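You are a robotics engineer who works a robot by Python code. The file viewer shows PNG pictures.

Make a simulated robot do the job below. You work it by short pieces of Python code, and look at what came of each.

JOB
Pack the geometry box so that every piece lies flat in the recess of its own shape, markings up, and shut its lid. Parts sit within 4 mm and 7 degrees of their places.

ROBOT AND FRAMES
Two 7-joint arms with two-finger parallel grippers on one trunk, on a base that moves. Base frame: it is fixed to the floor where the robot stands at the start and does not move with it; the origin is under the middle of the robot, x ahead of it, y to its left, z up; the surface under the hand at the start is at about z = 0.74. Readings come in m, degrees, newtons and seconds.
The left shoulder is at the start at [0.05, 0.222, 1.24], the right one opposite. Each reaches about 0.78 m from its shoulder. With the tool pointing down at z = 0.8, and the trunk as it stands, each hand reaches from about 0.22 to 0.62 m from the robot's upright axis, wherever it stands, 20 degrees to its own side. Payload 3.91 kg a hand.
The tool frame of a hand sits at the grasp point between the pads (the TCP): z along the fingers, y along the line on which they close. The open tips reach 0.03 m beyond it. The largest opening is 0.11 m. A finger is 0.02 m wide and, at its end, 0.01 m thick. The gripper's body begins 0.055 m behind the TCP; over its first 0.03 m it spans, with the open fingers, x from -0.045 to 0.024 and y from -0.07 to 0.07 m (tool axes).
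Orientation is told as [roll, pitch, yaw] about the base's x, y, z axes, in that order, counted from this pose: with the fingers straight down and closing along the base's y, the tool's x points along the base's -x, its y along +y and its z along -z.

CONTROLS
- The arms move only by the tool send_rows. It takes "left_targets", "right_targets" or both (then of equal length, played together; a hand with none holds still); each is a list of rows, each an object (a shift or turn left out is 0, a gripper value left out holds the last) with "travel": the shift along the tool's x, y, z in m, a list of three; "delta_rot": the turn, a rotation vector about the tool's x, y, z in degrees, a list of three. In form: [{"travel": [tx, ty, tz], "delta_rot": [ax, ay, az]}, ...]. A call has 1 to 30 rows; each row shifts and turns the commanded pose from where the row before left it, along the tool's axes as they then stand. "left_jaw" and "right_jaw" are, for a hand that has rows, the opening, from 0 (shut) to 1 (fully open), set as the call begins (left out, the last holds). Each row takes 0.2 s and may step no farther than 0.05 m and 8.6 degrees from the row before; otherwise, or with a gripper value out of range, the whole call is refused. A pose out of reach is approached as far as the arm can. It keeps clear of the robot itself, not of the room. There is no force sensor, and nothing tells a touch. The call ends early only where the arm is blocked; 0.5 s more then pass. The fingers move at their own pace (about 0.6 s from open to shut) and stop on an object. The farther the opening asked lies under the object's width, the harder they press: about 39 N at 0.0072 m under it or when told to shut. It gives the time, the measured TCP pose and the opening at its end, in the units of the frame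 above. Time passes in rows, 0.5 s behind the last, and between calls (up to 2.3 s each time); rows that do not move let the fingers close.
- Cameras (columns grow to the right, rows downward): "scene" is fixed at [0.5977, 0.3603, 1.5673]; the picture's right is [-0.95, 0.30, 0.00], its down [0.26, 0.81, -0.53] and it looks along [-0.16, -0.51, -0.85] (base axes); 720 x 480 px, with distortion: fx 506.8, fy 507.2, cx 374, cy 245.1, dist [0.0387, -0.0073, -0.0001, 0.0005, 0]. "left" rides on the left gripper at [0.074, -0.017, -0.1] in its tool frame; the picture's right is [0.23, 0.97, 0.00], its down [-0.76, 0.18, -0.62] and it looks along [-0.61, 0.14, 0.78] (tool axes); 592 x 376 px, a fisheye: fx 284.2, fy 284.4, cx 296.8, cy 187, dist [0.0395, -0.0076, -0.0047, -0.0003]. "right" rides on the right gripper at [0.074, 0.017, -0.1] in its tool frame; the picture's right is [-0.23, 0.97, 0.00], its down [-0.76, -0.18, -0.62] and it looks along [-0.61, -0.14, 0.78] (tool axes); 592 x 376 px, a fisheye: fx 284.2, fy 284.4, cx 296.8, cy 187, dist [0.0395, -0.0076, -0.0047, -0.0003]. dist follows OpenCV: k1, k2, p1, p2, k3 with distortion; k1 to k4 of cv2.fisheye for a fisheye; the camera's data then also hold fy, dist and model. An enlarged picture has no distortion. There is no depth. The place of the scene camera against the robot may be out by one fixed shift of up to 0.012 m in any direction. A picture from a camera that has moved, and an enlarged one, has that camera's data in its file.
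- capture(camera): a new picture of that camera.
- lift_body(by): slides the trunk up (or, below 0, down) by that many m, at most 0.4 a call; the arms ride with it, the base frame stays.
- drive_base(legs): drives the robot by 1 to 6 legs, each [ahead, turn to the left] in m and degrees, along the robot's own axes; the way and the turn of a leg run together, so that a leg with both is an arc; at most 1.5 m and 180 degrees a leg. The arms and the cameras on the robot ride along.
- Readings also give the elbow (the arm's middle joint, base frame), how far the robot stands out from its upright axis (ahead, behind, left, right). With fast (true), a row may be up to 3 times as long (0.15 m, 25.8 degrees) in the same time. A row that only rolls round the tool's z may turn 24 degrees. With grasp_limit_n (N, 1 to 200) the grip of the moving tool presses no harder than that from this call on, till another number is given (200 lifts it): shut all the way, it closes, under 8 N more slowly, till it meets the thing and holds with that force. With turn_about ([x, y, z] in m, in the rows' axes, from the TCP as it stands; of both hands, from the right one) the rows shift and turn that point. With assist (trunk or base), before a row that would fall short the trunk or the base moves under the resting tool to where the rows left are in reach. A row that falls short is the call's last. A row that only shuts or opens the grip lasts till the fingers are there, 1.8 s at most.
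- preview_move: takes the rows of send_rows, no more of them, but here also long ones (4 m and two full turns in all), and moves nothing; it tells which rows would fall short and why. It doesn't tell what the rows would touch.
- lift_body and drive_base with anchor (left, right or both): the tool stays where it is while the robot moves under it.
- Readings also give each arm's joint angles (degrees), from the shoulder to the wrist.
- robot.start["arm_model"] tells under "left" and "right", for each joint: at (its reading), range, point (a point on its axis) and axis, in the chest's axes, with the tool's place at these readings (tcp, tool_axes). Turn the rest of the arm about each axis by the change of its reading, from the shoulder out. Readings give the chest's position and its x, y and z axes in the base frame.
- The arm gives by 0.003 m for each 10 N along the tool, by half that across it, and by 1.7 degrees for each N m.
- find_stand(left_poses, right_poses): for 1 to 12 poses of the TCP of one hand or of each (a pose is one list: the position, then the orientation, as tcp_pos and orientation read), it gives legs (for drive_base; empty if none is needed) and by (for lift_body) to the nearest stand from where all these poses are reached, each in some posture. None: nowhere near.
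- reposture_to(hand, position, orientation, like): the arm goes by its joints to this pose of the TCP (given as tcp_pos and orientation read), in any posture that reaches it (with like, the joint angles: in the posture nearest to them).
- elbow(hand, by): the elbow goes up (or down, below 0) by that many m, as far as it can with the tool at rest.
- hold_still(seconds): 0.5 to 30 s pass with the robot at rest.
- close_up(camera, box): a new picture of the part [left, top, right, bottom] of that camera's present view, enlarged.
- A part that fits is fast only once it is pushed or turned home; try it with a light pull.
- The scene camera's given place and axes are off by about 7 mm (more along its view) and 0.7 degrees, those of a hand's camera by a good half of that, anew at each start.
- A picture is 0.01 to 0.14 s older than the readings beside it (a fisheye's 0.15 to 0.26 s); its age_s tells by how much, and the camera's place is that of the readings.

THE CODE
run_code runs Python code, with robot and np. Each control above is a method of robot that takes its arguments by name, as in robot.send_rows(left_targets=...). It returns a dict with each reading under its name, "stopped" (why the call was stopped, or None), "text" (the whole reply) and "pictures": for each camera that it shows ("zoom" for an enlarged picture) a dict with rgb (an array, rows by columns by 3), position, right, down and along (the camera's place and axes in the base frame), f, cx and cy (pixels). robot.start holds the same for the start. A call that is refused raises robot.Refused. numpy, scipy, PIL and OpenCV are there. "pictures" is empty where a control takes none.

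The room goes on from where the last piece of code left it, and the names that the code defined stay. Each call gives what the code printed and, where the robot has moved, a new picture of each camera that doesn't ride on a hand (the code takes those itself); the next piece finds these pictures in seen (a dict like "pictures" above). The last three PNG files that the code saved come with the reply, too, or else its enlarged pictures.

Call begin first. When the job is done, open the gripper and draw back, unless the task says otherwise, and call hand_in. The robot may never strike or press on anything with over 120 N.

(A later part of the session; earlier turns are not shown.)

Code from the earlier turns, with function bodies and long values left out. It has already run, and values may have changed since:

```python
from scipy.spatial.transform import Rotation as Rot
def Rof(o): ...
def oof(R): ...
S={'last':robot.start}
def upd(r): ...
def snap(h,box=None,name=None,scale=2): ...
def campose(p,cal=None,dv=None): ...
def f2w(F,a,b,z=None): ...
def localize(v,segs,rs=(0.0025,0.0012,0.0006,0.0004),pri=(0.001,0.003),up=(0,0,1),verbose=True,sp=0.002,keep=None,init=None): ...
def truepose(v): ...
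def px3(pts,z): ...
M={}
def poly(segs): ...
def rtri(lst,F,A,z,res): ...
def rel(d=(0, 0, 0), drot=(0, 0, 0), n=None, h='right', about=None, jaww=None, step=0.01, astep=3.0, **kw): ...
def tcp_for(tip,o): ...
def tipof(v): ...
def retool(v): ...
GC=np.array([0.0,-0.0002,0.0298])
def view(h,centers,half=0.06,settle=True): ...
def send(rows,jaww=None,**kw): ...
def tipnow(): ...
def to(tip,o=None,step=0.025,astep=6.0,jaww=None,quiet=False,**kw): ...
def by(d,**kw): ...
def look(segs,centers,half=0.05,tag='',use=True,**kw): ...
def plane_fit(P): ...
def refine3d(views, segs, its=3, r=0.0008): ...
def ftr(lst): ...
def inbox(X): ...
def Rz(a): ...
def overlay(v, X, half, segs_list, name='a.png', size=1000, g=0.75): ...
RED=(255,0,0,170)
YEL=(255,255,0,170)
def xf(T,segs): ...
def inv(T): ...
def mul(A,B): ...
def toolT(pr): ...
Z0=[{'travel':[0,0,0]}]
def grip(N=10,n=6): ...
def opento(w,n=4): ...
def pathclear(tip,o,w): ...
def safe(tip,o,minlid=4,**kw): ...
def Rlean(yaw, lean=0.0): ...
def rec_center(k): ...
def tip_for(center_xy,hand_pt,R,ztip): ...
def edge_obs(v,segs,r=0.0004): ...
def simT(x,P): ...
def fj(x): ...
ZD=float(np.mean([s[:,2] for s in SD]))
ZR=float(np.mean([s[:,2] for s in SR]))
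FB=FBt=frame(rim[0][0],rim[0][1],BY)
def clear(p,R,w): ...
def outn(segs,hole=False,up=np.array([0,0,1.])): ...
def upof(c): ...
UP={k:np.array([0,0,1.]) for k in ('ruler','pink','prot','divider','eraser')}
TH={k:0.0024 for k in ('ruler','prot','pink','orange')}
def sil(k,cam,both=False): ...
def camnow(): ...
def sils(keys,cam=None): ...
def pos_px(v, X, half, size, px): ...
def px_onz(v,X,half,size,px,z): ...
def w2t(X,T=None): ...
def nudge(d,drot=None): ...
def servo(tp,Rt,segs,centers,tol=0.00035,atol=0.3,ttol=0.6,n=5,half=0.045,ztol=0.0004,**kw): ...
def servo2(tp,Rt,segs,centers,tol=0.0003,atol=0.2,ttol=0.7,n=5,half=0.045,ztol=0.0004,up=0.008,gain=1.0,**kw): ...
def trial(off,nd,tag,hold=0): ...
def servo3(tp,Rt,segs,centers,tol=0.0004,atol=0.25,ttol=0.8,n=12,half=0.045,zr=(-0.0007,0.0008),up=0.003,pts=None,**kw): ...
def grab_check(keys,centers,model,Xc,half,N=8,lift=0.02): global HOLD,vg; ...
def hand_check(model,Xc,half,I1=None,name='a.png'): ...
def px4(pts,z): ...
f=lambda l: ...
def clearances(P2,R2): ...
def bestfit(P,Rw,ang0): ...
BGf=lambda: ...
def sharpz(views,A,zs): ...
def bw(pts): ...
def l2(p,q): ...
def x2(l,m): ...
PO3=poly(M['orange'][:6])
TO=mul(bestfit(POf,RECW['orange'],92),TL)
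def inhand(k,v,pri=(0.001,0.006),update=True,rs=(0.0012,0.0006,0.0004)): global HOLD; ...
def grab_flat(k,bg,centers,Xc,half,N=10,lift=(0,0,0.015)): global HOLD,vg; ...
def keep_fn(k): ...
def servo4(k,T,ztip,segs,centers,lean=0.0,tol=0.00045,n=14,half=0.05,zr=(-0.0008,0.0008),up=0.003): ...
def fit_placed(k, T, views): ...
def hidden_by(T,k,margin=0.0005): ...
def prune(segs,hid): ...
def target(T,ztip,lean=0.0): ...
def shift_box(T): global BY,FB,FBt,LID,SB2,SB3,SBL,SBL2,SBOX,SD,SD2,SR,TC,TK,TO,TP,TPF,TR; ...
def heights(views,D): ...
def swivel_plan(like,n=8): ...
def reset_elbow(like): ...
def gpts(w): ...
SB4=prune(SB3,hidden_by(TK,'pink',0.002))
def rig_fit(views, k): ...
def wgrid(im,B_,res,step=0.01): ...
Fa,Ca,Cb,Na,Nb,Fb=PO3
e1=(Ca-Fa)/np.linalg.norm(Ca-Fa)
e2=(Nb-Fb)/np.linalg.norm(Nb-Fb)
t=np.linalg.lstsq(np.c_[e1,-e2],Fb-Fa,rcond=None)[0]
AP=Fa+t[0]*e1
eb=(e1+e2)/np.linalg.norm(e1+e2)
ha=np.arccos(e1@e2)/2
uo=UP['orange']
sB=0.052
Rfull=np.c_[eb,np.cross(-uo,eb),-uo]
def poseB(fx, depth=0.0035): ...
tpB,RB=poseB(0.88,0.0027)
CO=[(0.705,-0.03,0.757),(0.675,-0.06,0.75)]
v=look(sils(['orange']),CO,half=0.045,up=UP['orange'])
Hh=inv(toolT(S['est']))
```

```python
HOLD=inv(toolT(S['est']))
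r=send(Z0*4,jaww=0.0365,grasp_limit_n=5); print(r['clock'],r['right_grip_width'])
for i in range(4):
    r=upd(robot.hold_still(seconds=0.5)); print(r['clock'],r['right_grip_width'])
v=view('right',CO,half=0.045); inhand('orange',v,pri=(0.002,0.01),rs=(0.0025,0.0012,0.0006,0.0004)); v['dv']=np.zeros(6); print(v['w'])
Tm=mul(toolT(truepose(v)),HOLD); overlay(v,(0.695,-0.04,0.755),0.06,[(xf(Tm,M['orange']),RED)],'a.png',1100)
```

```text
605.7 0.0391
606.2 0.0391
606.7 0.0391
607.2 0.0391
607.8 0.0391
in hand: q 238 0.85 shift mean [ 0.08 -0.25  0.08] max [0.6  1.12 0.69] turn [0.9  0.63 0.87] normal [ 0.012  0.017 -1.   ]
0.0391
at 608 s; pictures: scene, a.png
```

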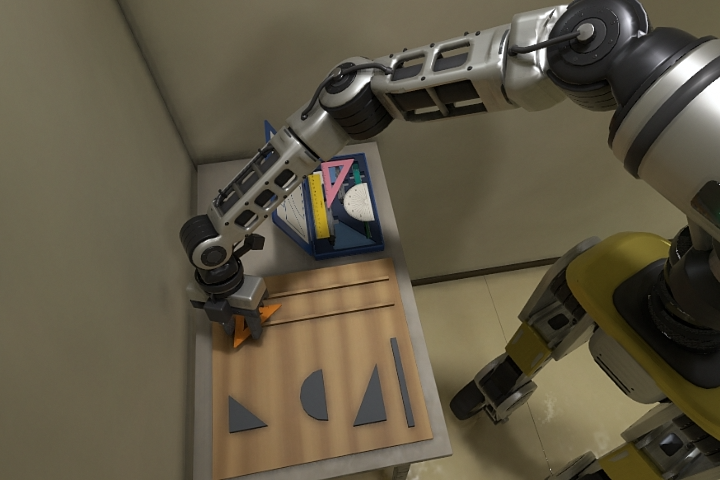

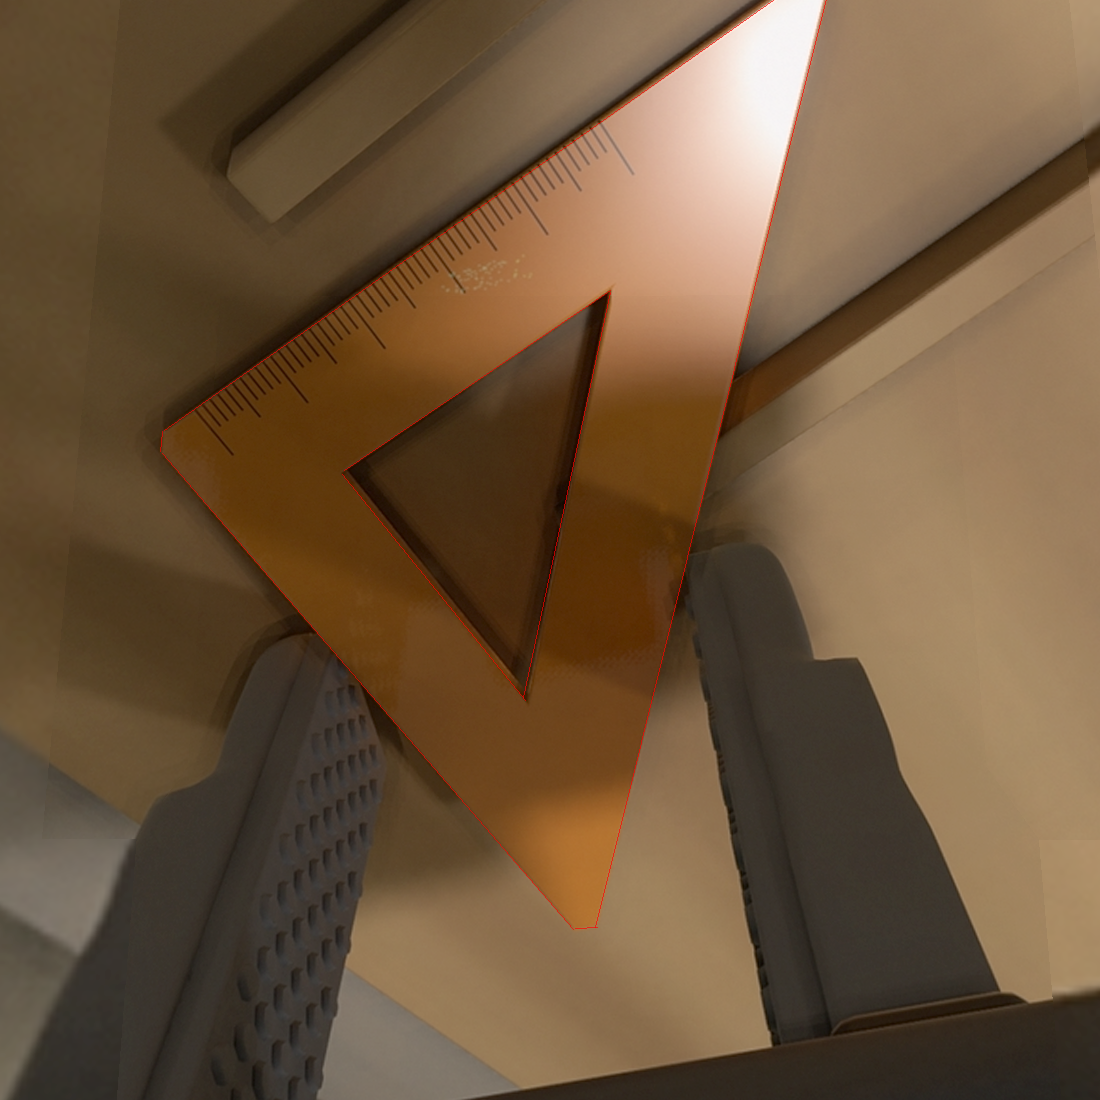

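```python
by([0,0,0.006],step=0.002)
def hview(k,cs,half=0.045,name='a.png',X=None,hh=0.065):
    Tm=mul(toolT(S['est']),HOLD); v=view('right',[Tm[0]@np.array(c)+Tm[1] for c in cs],half=half); inhand(k,v,pri=(0.002,0.01),rs=(0.0025,0.0012,0.0006,0.0004)); v['dv']=np.zeros(6); print('w',v['w'])
    Tm=mul(toolT(truepose(v)),HOLD)
    if name: overlay(v,Tm[0]@np.array((0.69,-0.045,0.754))+Tm[1],hh,[(xf(Tm,M[k]),RED)],name,1100)
    print(np.round((PO3@Tm[0].T+Tm[1])[[0,2,3]]*1000,1))
    return v
v=hview('orange',CO)
```

```text
to [709.  -30.2 758. ] read [0.7077, -0.0361, 0.7879] [5.9, -10.8, 58.5] w 0.0391 q [44.9, 50.7, -67.3, 57.6, 86.7, -59.9, -45.2] elbow 0.26
in hand: q 238 0.76 shift mean [ 0.13  0.04 -0.16] max [0.15 0.08 0.25] turn [ 0.16 -0.01 -0.04] normal [ 0.012  0.02  -1.   ]
w 0.0391
[[728.5  -3.1 770.8]
 [713.9 -78.4 753.9]
 [637.7 -64.8 754.2]]
at 610 s; pictures: scene, a.png
```

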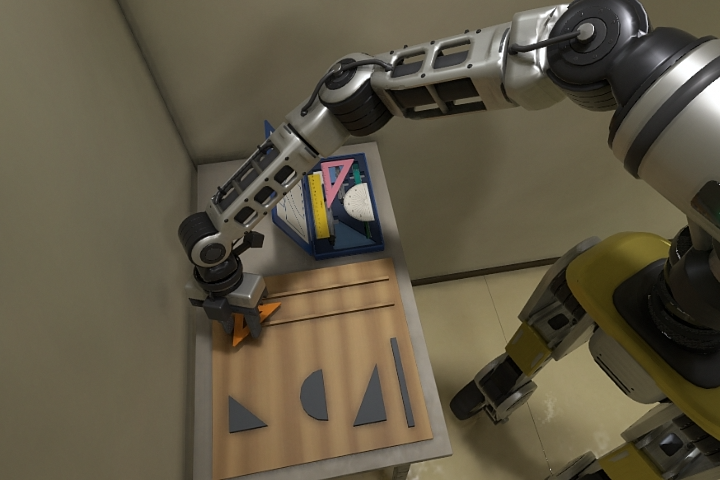

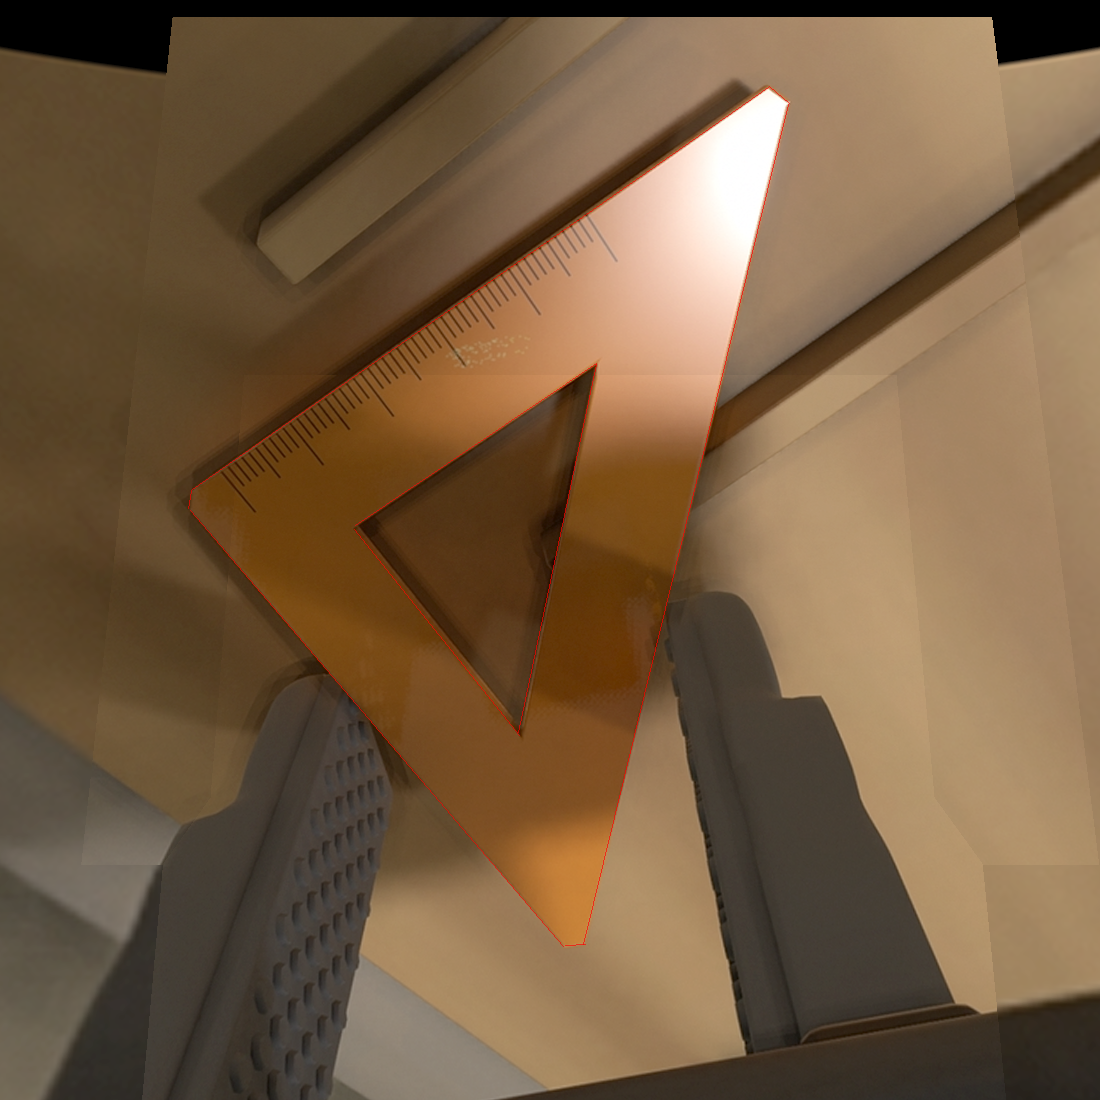

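```python
Hm=(Nb+Fb)/2; Cm=(Ca+Cb)/2
hu=(Fb-Nb)/np.linalg.norm(Fb-Nb); hn=np.cross(uo,hu); print(hn,(Hm-Cm)@hn,(Hm-Cm)@hu)
Fm=(np.c_[hu,hn,uo],Hm)   # frame of the piece: hypotenuse, outward normal, up
def piece_at(H,ang):
    n=np.array([np.cos(np.radians(ang)),np.sin(np.radians(ang)),0]); u=np.cross(n,[0,0,1])
    return mul((np.c_[u,n,[0,0,1]],np.array(H,float)),inv(Fm))
TRS=piece_at((0.5986,0.1132,0.7555),172.1)
tpS,RS=target(TRS,0.7545); print(tpS,oof(RS))
by([0,0,0.014],step=0.005)
safe((0.675,0.01,0.775),[3,-5,70],step=0.012,astep=3)
safe(tpS+[0,0,0.014],RS,step=0.012,astep=3); send(Z0*3)
v=hview('orange',CO,hh=0.075)
```

```text
[-0.5851  0.7922  0.1732] 0.05731028265694608 9.625355707174481e-05
[0.6157 0.1331 0.7545] [  1.1437   0.6978 105.9392]
to [709.  -30.2 772. ] read [0.7079, -0.0355, 0.8011] [5.9, -10.8, 58.5] w 0.0391 q [45.5, 52.5, -67.0, 60.8, 86.3, -61.2, -43.5] elbow 0.251
clear {'lid': 28.4, 'side': 289, 'back': 14}
to [675.  10. 775.] read [0.6756, 0.0073, 0.8048] [2.8, -5.5, 69.9] w 0.0391 q [46.3, 53.2, -71.6, 75.2, 75.2, -64.0, -35.5] elbow 0.25
clear {'lid': 56.5, 'side': 335, 'back': 52}
to [615.7 133.1 768.5] read [0.6169, 0.1333, 0.7994] [0.6, 0.2, 106.1] w 0.0391 q [50.7, 40.7, -82.0, 86.8, 60.9, -71.6, -42.2] elbow 0.309
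in hand: q 238 0.84 shift mean [ 0.02  0.03 -0.  ] max [0.02 0.03 0.18] turn [ 0.21 -0.05 -0.  ] normal [ 0.013  0.024 -1.   ]
w 0.0391
[[608.9 168.4 774.8]
 [655.4 105.1 774.7]
 [593.6  58.5 773.9]]
at 617 s; pictures: scene, a.png
```

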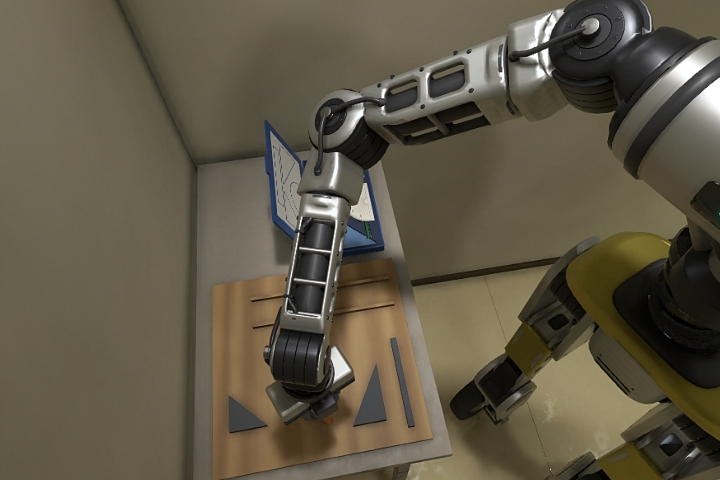

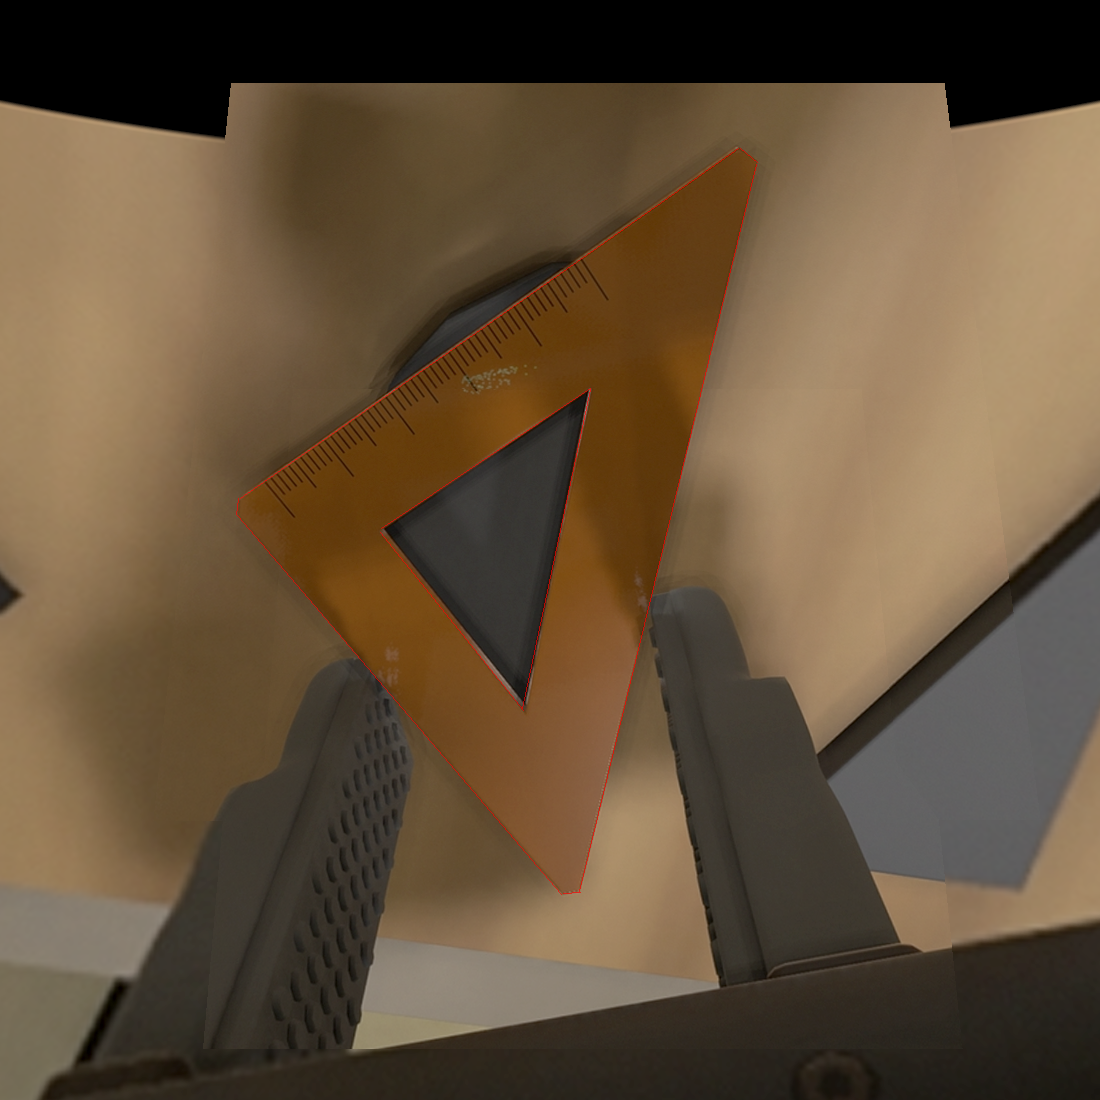

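```python
tpS,RS=target(TRS,0.7538)
to(tpS,RS,step=0.003); send(Z0*2)
Tm=mul(toolT(S['est']),HOLD)
r=send(Z0*7,jaww=0.047,grasp_limit_n=12); print(r['right_grip_width'])
by([0,0,0.022],step=0.006); 
yawR=82.1
safe(TRS[0]@((Hm+Cm)/2)+TRS[1]+[0,0,0.025],[0,0,yawR],jaww=0.067,grasp_limit_n=60); send(Z0*3)
def locate(k,T,cs,half=0.045,rs=(0.003,0.0015,0.0006,0.0004),v=None):
    # where the piece lies, taking the read pose of the tool as true
    if v is None: v=view('right',[T[0]@np.array(c)+T[1] for c in cs],half=half)
    w=dict(v); c,_=campose(v['fish']); Ti=inv(T)
    localize(w,xf(T,sil(k,Ti[0]@c+Ti[1])),pri=(0.003,0.003,0.001,0.003,0.003,0.03),up=T[0]@UP[k],verbose=False,rs=rs)
    Tn=mul(mul(toolT((v['tcp'],v['R'])),inv(toolT(truepose(w)))),T); v['dv']=np.zeros(6)
    print(w['q'],np.round((PO3@Tn[0].T+Tn[1])[[0,2,3]]*1000,1).tolist()); return Tn,v
TN,v=locate('orange',TRS,CO)
overlay(v,TN[0]@np.array((0.69,-0.045,0.754))+TN[1],0.07,[(xf(TN,M['orange']),RED)],'a.png',1100)
```

```text
to [615.7 133.1 753.8] read [0.6157, 0.1354, 0.786] [0.8, 0.4, 106.0] w 0.0391 q [49.7, 39.3, -82.3, 84.3, 60.4, -70.2, -42.8] elbow 0.316
0.0469
to [615.7 133.1 775.8] read [0.616, 0.1337, 0.8076] [0.7, 0.4, 106.0] w 0.0469 q [51.1, 41.2, -81.4, 88.0, 61.3, -72.9, -41.9] elbow 0.309
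clear {'lid': 153.8, 'side': 441, 'back': 122}
to [627.  109.2 780.5] read [0.627, 0.1088, 0.8108] [0.0, -0.4, 82.2] w 0.0669 q [48.3, 44.8, -76.6, 88.6, 61.0, -72.4, -22.5] elbow 0.288
(180, 0.8666666666666667) [[609.9, 168.2, 755.4], [656.3, 104.9, 755.3], [594.5, 58.2, 755.2]]
at 624 s; pictures: scene, a.png
```

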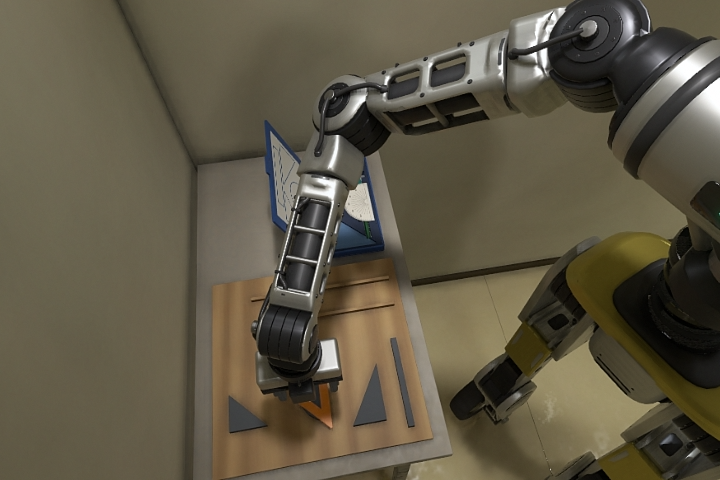

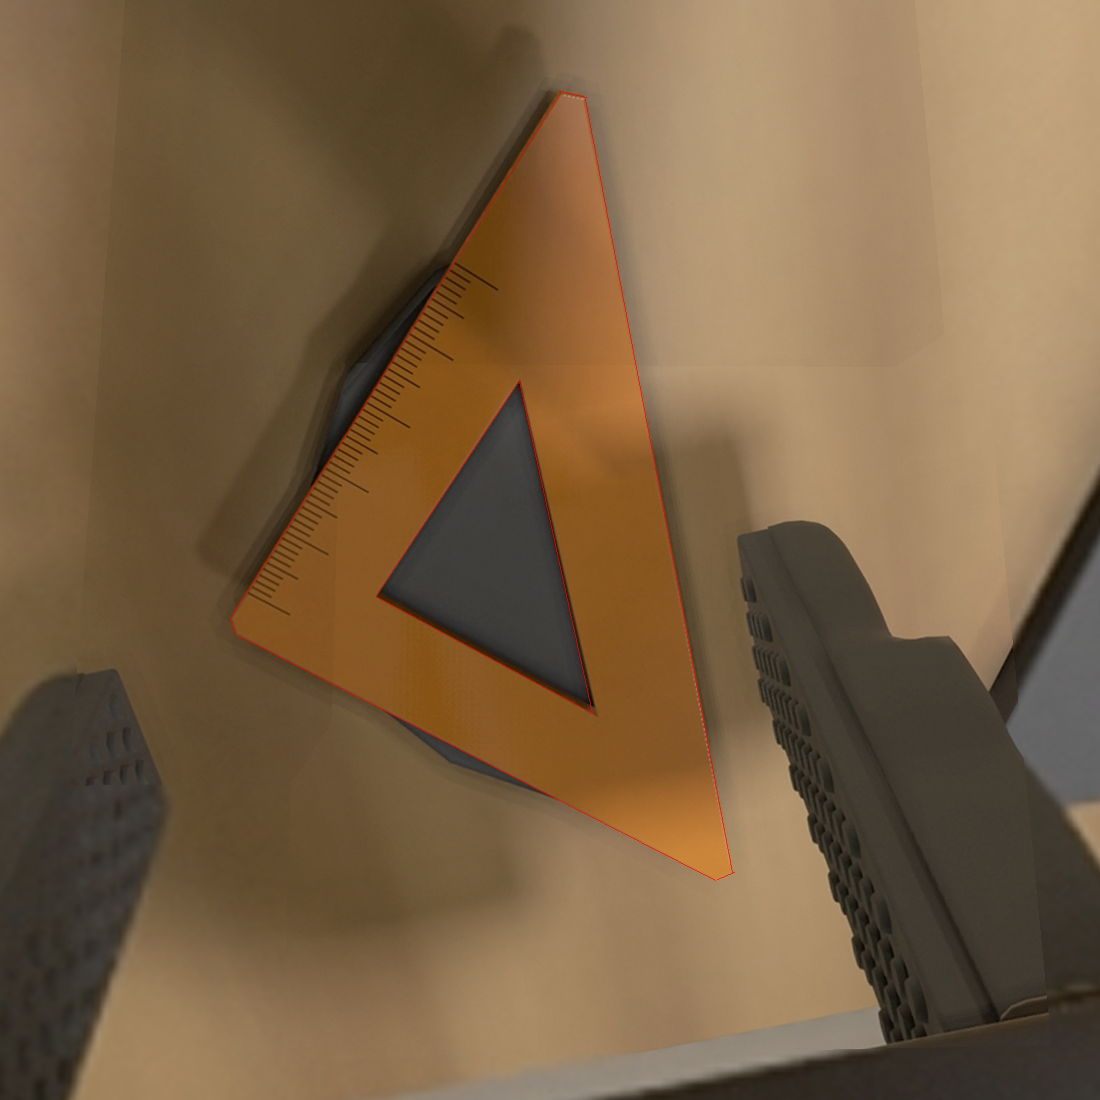

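```python
def osegs(T):
    Ti=inv(T); return xf(T,sil('orange',Ti[0]@camnow()+Ti[1]))
cen=TN[0]@((Hm+Cm)/2)+TN[1]; n_=TN[0]@hn; yawR=np.degrees(np.arctan2(n_[1],n_[0]))-90; print(cen,yawR)
tpG=np.r_[cen[:2],cen[2]-TH['orange']-0.0013]
CN_=[TN[0]@np.array(c)+TN[1] for c in CO]
to(tpG+[0,0,0.009],[0,0,yawR],step=0.006); send(Z0*3)
v=look(osegs(TN),CN_,half=0.045)
for i in range(6):
    if i: by([0,0,0.002],quiet=True)
    to(tpG,[0,0,yawR],step=0.003,quiet=True); send(Z0*3)
    v=look(osegs(TN),CN_,half=0.045)
    t,R=tipnow(); e=R.T@(t-tpG); ea=np.degrees(Rot.from_matrix(R@Rof([0,0,yawR]).T).as_rotvec()); print(np.round(e*1000,2),np.round(ea,2))
    if abs(e[0])<0.0015 and abs(e[1])<0.0008 and abs(e[2])<0.0004 and abs(ea[2])<0.8: break
Hh=inv(mul(inv(TN),toolT(S['est']))); print(np.round((PO3@Hh[0].T+Hh[1])*1000,1))
HOLD=Hh
tp_,Rt_=target(TO,ZR+0.0011); print(tp_,inbox(tp_),oof(Rt_),clear(tp_-Rt_@GC,Rt_,0.064),clear(tp_-Rt_@GC+[0,0,0.02],Rt_,0.064))
overlay(v,cen,0.07,[(xf(TN,M['orange']),RED)],'a.png',1100)
```

```text
[0.6281 0.1099 0.7553] 82.2117979454423
to [628.1 109.9 760.9] read [0.628, 0.1121, 0.7923] [0.0, -0.4, 82.3] w 0.0669 q [48.1, 43.0, -78.8, 84.8, 60.9, -69.4, -23.3] elbow 0.297
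 v217 tip [629.24 109.8  762.47] [-0.01 -0.35 82.28] q 179 0.89 dv [ 1.56 -2.01  0.5 ] vs est [ 1.15 -0.06  1.6 ] w 0.0669
 v218 tip [628.14 109.55 751.75] [-0.25 -0.06 82.28] q 167 0.88 dv [ 0.15 -1.01  0.96] vs est [ 0.06 -0.32 -0.12] w 0.0669
[ 0.31 -0.1   0.12] [ 0.02 -0.26  0.07]
[[-55.7  25.8  26. ]
 [ -1.3 -28.8  26.4]
 [  0.9 -28.7  26.4]
 [ 55.4  26.3  26.1]
 [ 54.2  28.6  26.1]
 [-55.   28.5  26. ]]
[ 0.4955 -0.1603  0.7597] [ 27.2  71.4 759.7] [ -0.3175   0.0461 127.1457] {'lid': 25.4, 'side': 156, 'back': 205} {'lid': 31.2, 'side': 156, 'back': 205}
at 628 s; pictures: scene, a.png
```

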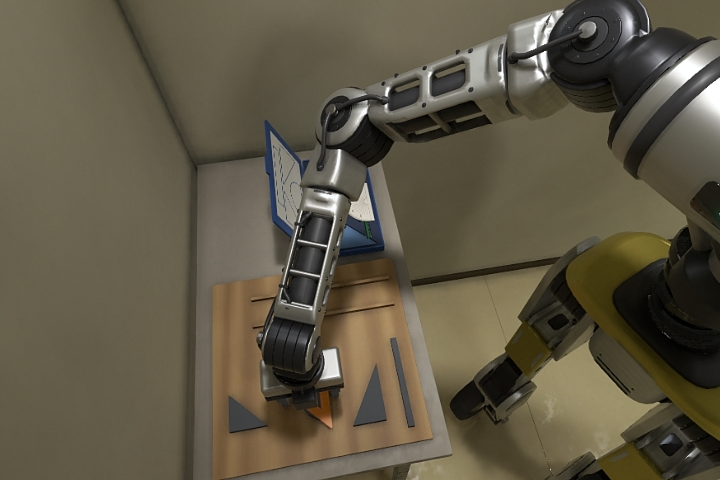

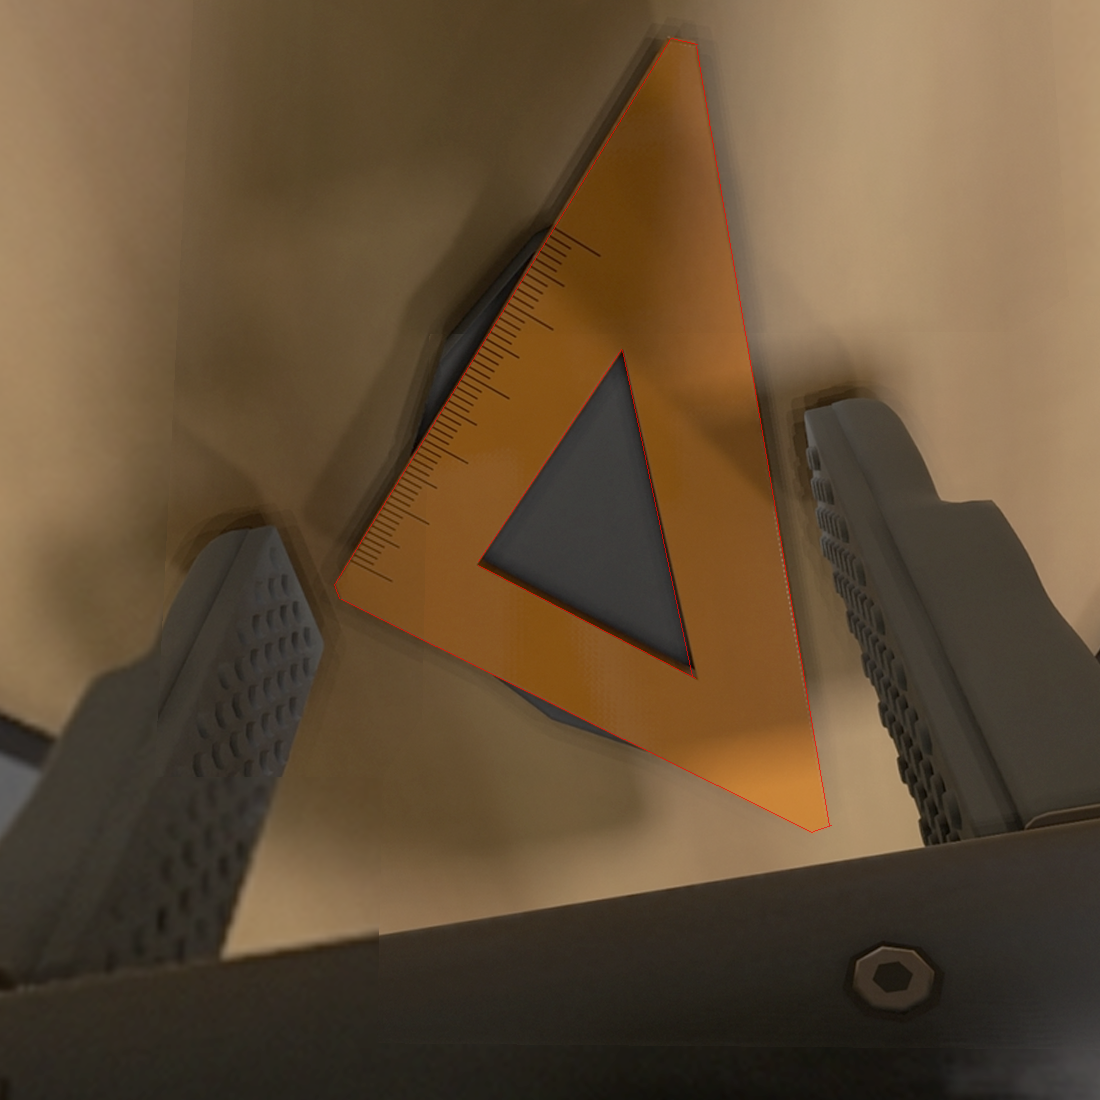

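```python
grip(10)
v=hview('orange',CO,name=None)
by([0,0,0.015],step=0.004)
v=hview('orange',CO)
print(np.round((PO3@HOLD[0].T+HOLD[1])*1000,1))
```

```text
grip 0.0563
in hand: q 201 0.85 shift mean [ 0.15 -0.22 -0.5 ] max [0.2  0.36 0.56] turn [-0.01  0.06 -0.14] normal [-0.    -0.006 -1.   ]
w 0.0563
[[609.8 169.1 754.9]
 [656.4 105.9 754.7]
 [594.7  59.1 754.7]]
to [628.1 109.5 766.8] read [0.6266, 0.1104, 0.7956] [-0.3, -0.1, 82.4] w 0.0563 q [48.2, 43.5, -78.6, 86.1, 60.5, -70.2, -22.6] elbow 0.295
in hand: q 201 0.86 shift mean [ 0.07  0.05 -0.02] max [0.09 0.1  0.03] turn [-0.02  0.01 -0.05] normal [-0.    -0.006 -1.   ]
w 0.0563
[[608.6 167.6 769.6]
 [655.3 104.5 769.5]
 [593.8  57.5 769.7]]
[[-55.4  25.8  25.6]
 [ -1.2 -29.   25.9]
 [  1.  -28.9  25.9]
 [ 55.6  25.9  25.5]
 [ 54.5  28.2  25.5]
 [-54.7  28.5  25.6]]
at 633 s; pictures: scene, a.png
```

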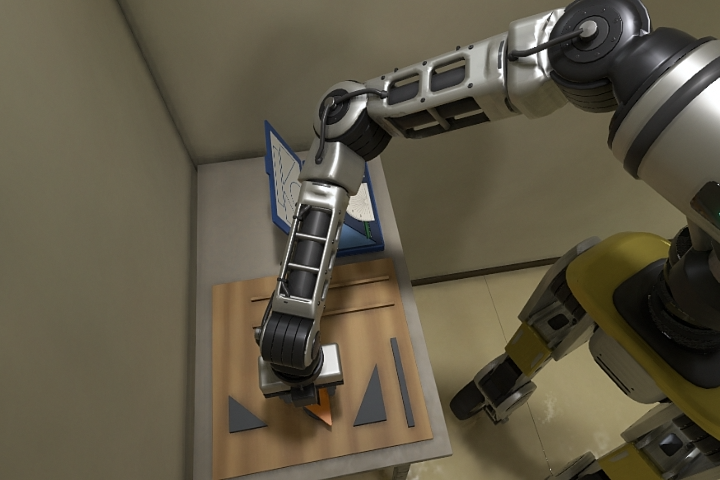

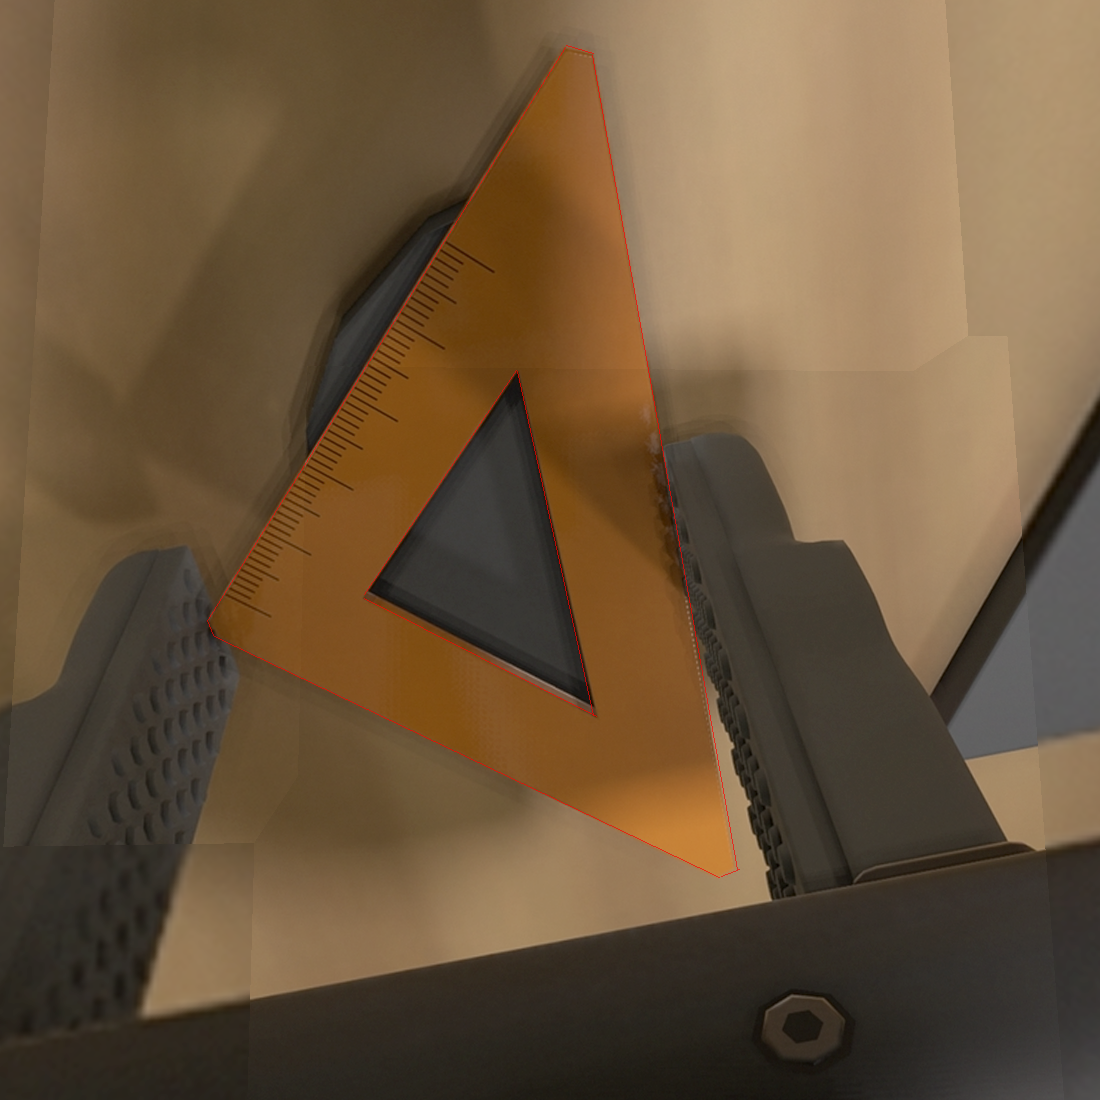

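```python
tp_,Rt_=target(TO,ZR+0.0011)
safe((0.60,0.09,0.795),[0,0,90],step=0.015)
safe((0.50,-0.02,0.80),[0,0,120],step=0.02)
safe((0.475,-0.12,0.795),[0,0,127],step=0.02)
safe(tp_+[0,0,0.022],Rt_,step=0.012); send(Z0*3)
CBO=[f2w(FB,0.06,0.03,ZD),f2w(FB,0.075,0.10,ZD),f2w(FB,0.11,0.03,ZD)]
v=look(SB4,CBO,half=0.05,keep=keep_fn('orange'))
inhand('orange',v)
Tm=mul(toolT(truepose(v)),HOLD)
overlay(v,f2w(FB,0.065,0.05,ZD),0.08,[(SB4,YEL),(xf(Tm,M['orange']),RED)],'a.png',1300)
```

```text
clear {'lid': 135.4, 'side': 414, 'back': 121}
to [600.  90. 795.] read [0.5985, 0.0924, 0.8242] [-0.1, 0.0, 90.1] w 0.0563 q [48.4, 50.9, -79.0, 98.1, 60.7, -72.5, -25.9] elbow 0.261
clear {'lid': 74.4, 'side': 292, 'back': 143}
to [500. -20. 800.] read [0.499, -0.0199, 0.829] [0.1, 0.0, 120.1] w 0.0563 q [40.1, 76.8, -84.5, 119.1, 55.9, -59.4, -53.9] elbow 0.162
clear {'lid': 67.9, 'side': 194, 'back': 227}
to [ 475. -120.  795.] read [0.4747, -0.1184, 0.8231] [-0.1, -0.1, 127.1] w 0.0563 q [34.4, 91.1, -87.7, 115.4, 61.2, -43.0, -75.1] elbow 0.135
clear {'lid': 34.6, 'side': 156, 'back': 206}
to [ 495.2 -160.3  781.7] read [0.4949, -0.1598, 0.8096] [-0.5, 0.3, 127.1] w 0.0563 q [33.8, 90.6, -87.2, 106.0, 69.9, -38.9, -87.1] elbow 0.133
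 v221 tip [ 494.68 -159.34  780.96] [  0.02   0.02 127.08] q 127 0.94 dv [ 0.64 -0.26  0.47] vs est [-0.56  0.93 -0.73] w 0.0563
in hand: q 202 0.86 shift mean [-0.24 -0.09  0.56] max [0.31 0.28 0.65] turn [ 0.13 -0.04  0.2 ] normal [ 0.    -0.004 -1.   ]
at 640 s; pictures: scene, a.png
```

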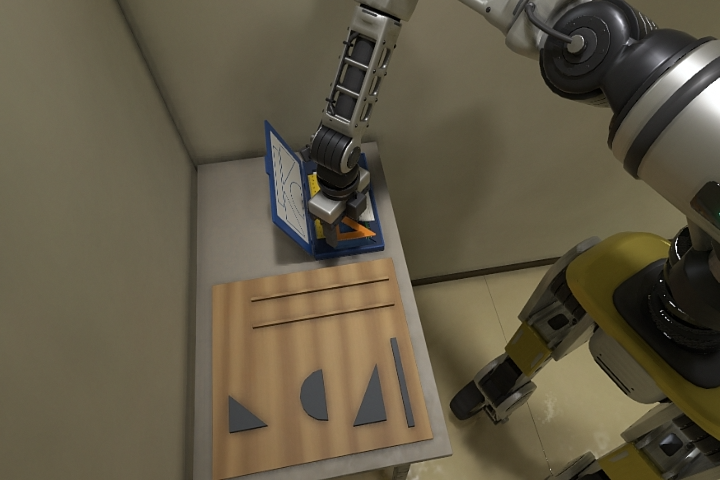

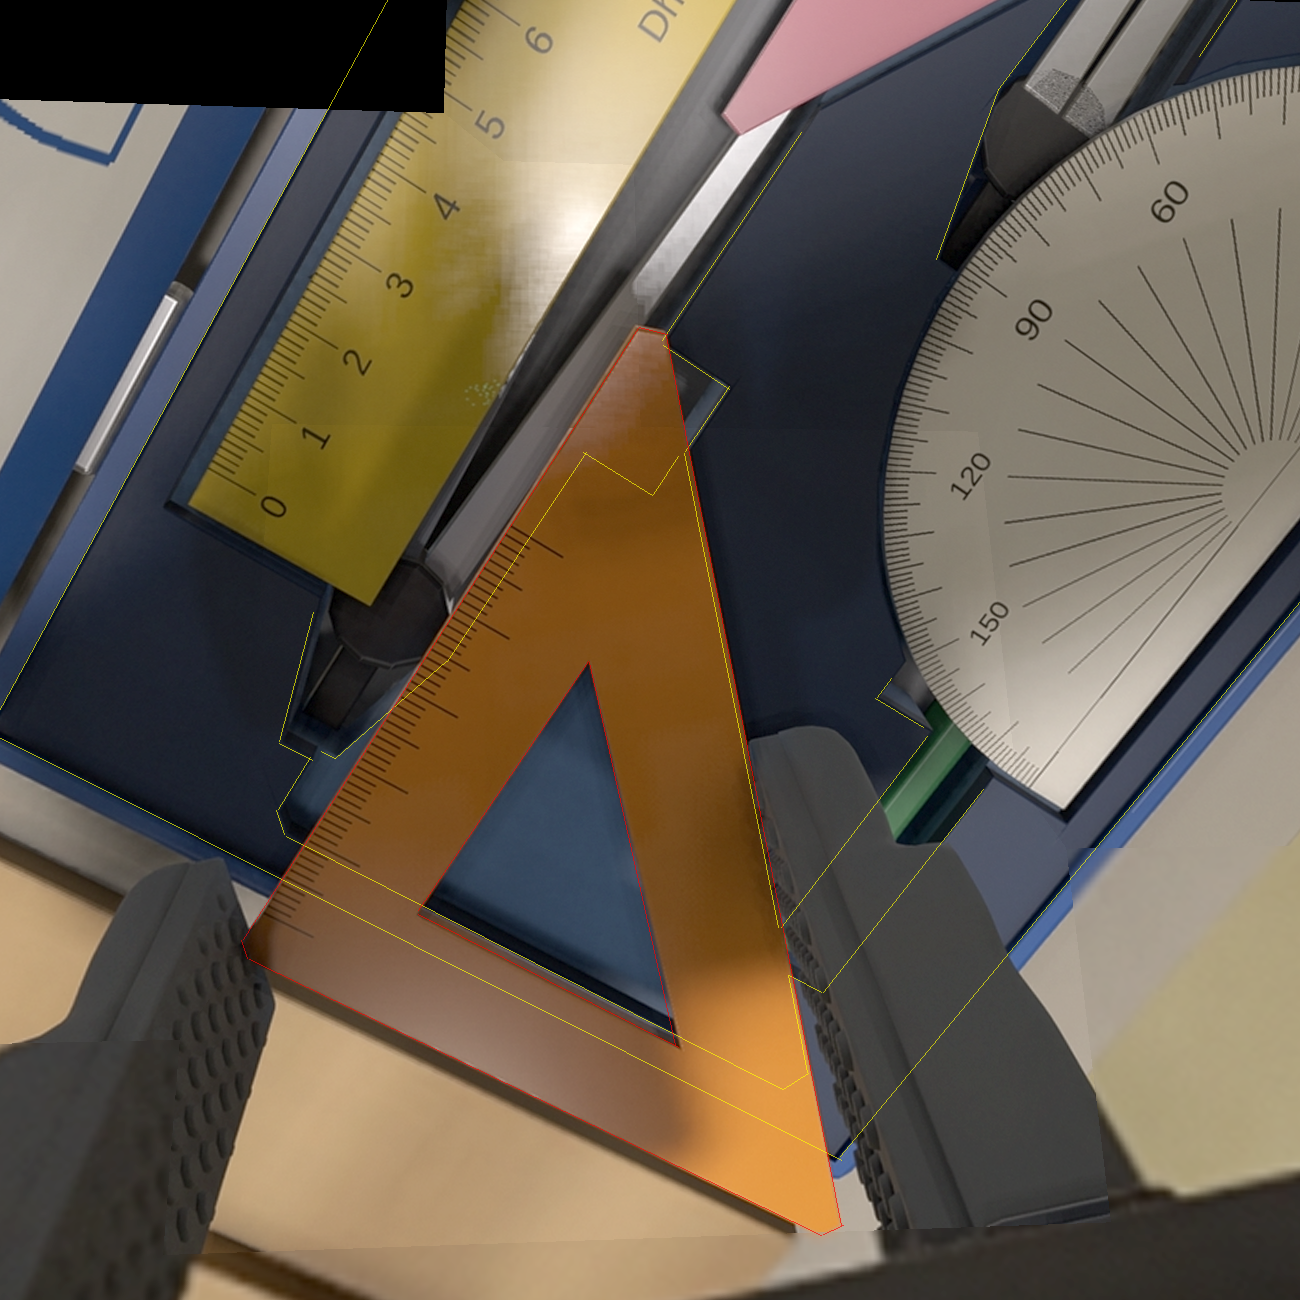

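```python
tp_,Rt_=target(TO,ZR+0.0011)
to(tp_+[0,0,0.007],Rt_,step=0.005); send(Z0*3)
v=look(SB4,CBO,half=0.05,keep=keep_fn('orange')); inhand('orange',v)
v=servo4('orange',TO,ZR+0.0011,SB4,CBO,tol=0.00035,n=14,zr=(-0.0007,0.0005))
print(v['good'])
Tm=v['Tm']
overlay(v,f2w(FB,0.065,0.04,ZD),0.07,[(SB4,YEL),(xf(Tm,M['orange']),RED)],'a.png',1300)
```

```text
to [ 495.3 -160.5  766.7] read [0.495, -0.1603, 0.7984] [-0.8, -0.1, 127.2] w 0.0563 q [32.8, 88.7, -87.8, 103.4, 70.0, -36.8, -87.5] elbow 0.137
 v222 tip [ 495.1  -160.51  766.79] [ -0.31  -0.31 127.06] q 123 0.89 dv [ 1.06 -0.35 -0.16] vs est [-0.18 -0.01  0.09] w 0.0563
in hand: q 202 0.85 shift mean [-0.01  0.03 -0.12] max [0.02 0.07 0.28] turn [0.24 0.05 0.03] normal [-0.  0. -1.]
 v223 tip [ 495.57 -160.46  759.89] [ -0.32  -0.43 127.07] q 130 0.84 dv [-0.82  0.32 -0.22] vs est [0.27 0.03 0.2 ] w 0.0563
in hand: q 202 0.89 shift mean [-0.08 -0.03  0.17] max [0.08 0.04 0.32] turn [ 0.07 -0.13  0.  ] normal [ 0.002  0.002 -1.   ]
    err a,b [ 0.22 -0.13] worst 0.36 tip z err 0.20 yaw err -0.12 bottom [760.6 761.6]
 v224 tip [ 495.6  -160.57  759.47] [ -0.33  -0.43 127.07] q 130 0.84 dv [-0.79  0.3  -0.25] vs est [ 0.27  0.01 -0.22] w 0.0563
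in hand: q 201 0.87 shift mean [-0.01  0.    0.05] max [0.01 0.   0.12] turn [ 0.07 -0.06  0.  ] normal [ 0.003  0.003 -1.   ]
    err a,b [ 0.24 -0.03] worst 0.33 tip z err -0.22 yaw err -0.12 bottom [760.  761.2]
True
at 647 s; pictures: scene, a.png
```

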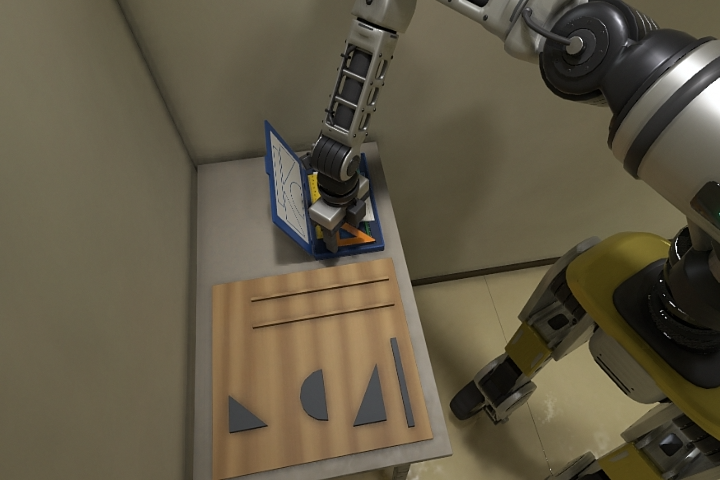

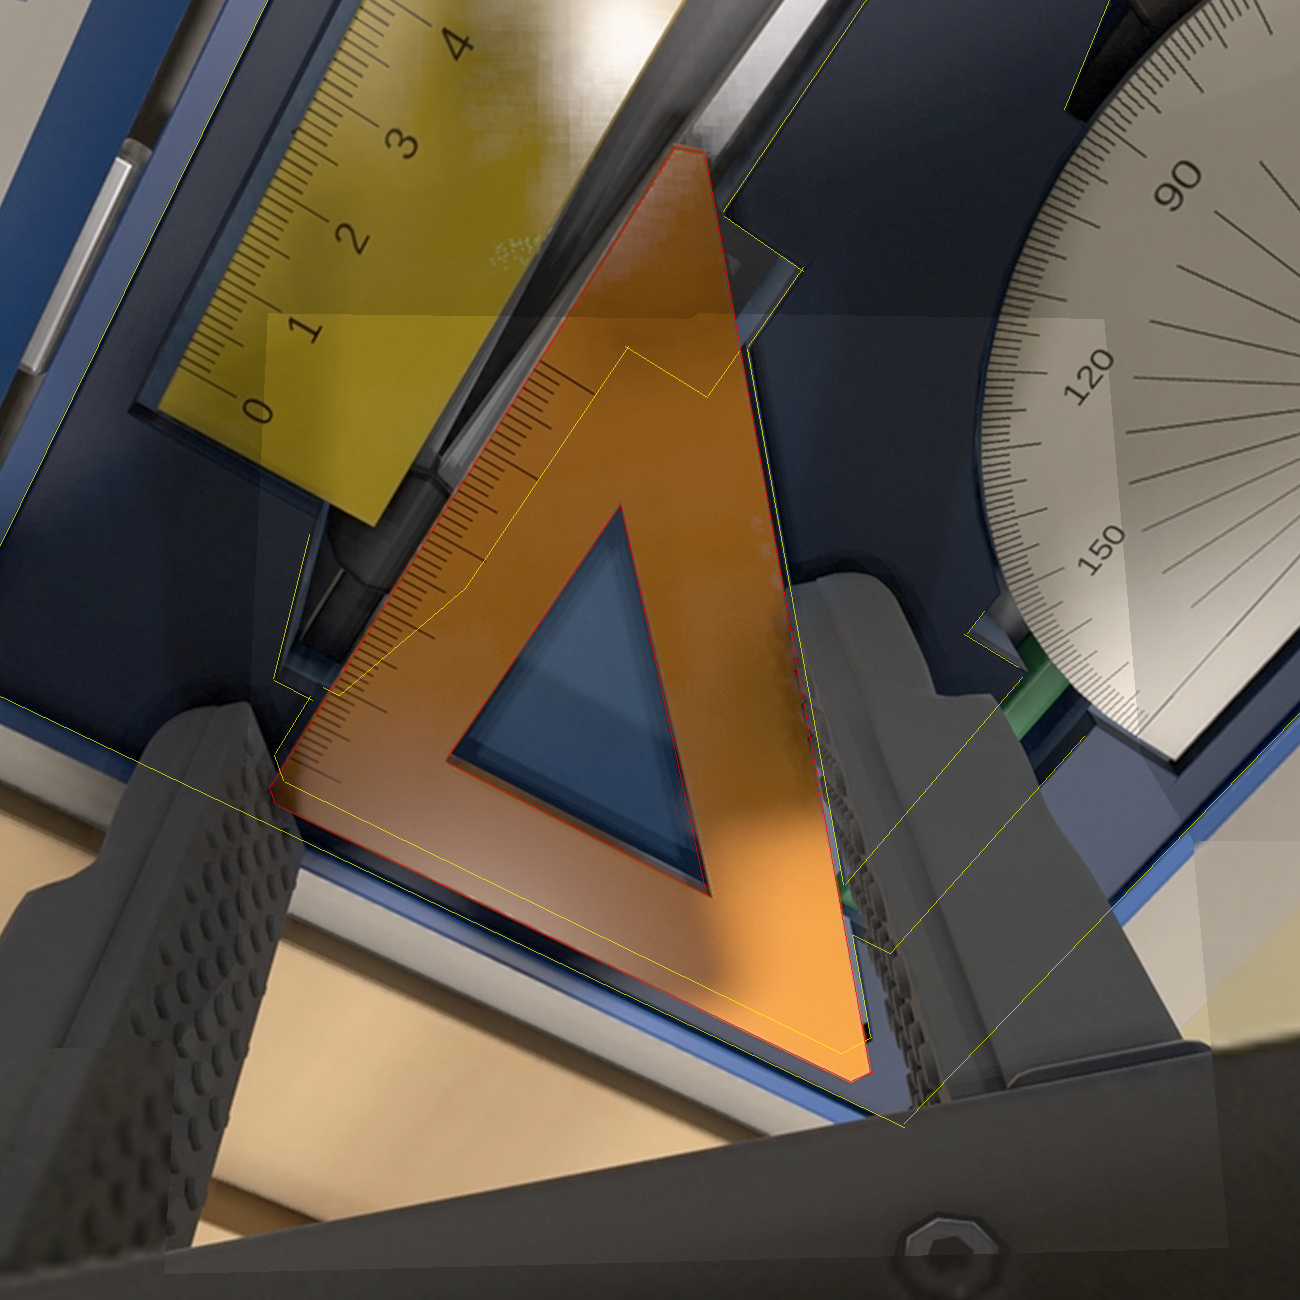

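```python
opento(0.0625,n=6)
by([0,0,0.016],step=0.006); send(Z0*3)
SB5=prune(SB4,hidden_by(TO,'orange',0.002))
v=look(SB5,CBO,half=0.05); VOo=[v]
overlay(v,f2w(FB,0.06,0.04,ZD),0.065,[(SB5,YEL),(xf(TO,M['orange']),RED)],'a.png',1300)
overlay(v,f2w(FB,0.06,0.04,ZD),0.065,[],'b.png',1300)
```

```text
open 0.0621
to [ 495.5 -160.6  775.6] read [0.4955, -0.1604, 0.8059] [-0.8, -0.1, 127.1] w 0.0621 q [33.0, 90.0, -87.0, 104.9, 70.5, -37.8, -87.7] elbow 0.13
 v225 tip [ 495.19 -160.84  776.18] [ -0.5   -0.09 127.16] q 161 0.83 dv [ 0.34 -1.13 -0.81] vs est [-0.26 -0.26  0.59] w 0.0621
at 651 s; pictures: scene, a.png, b.png
```

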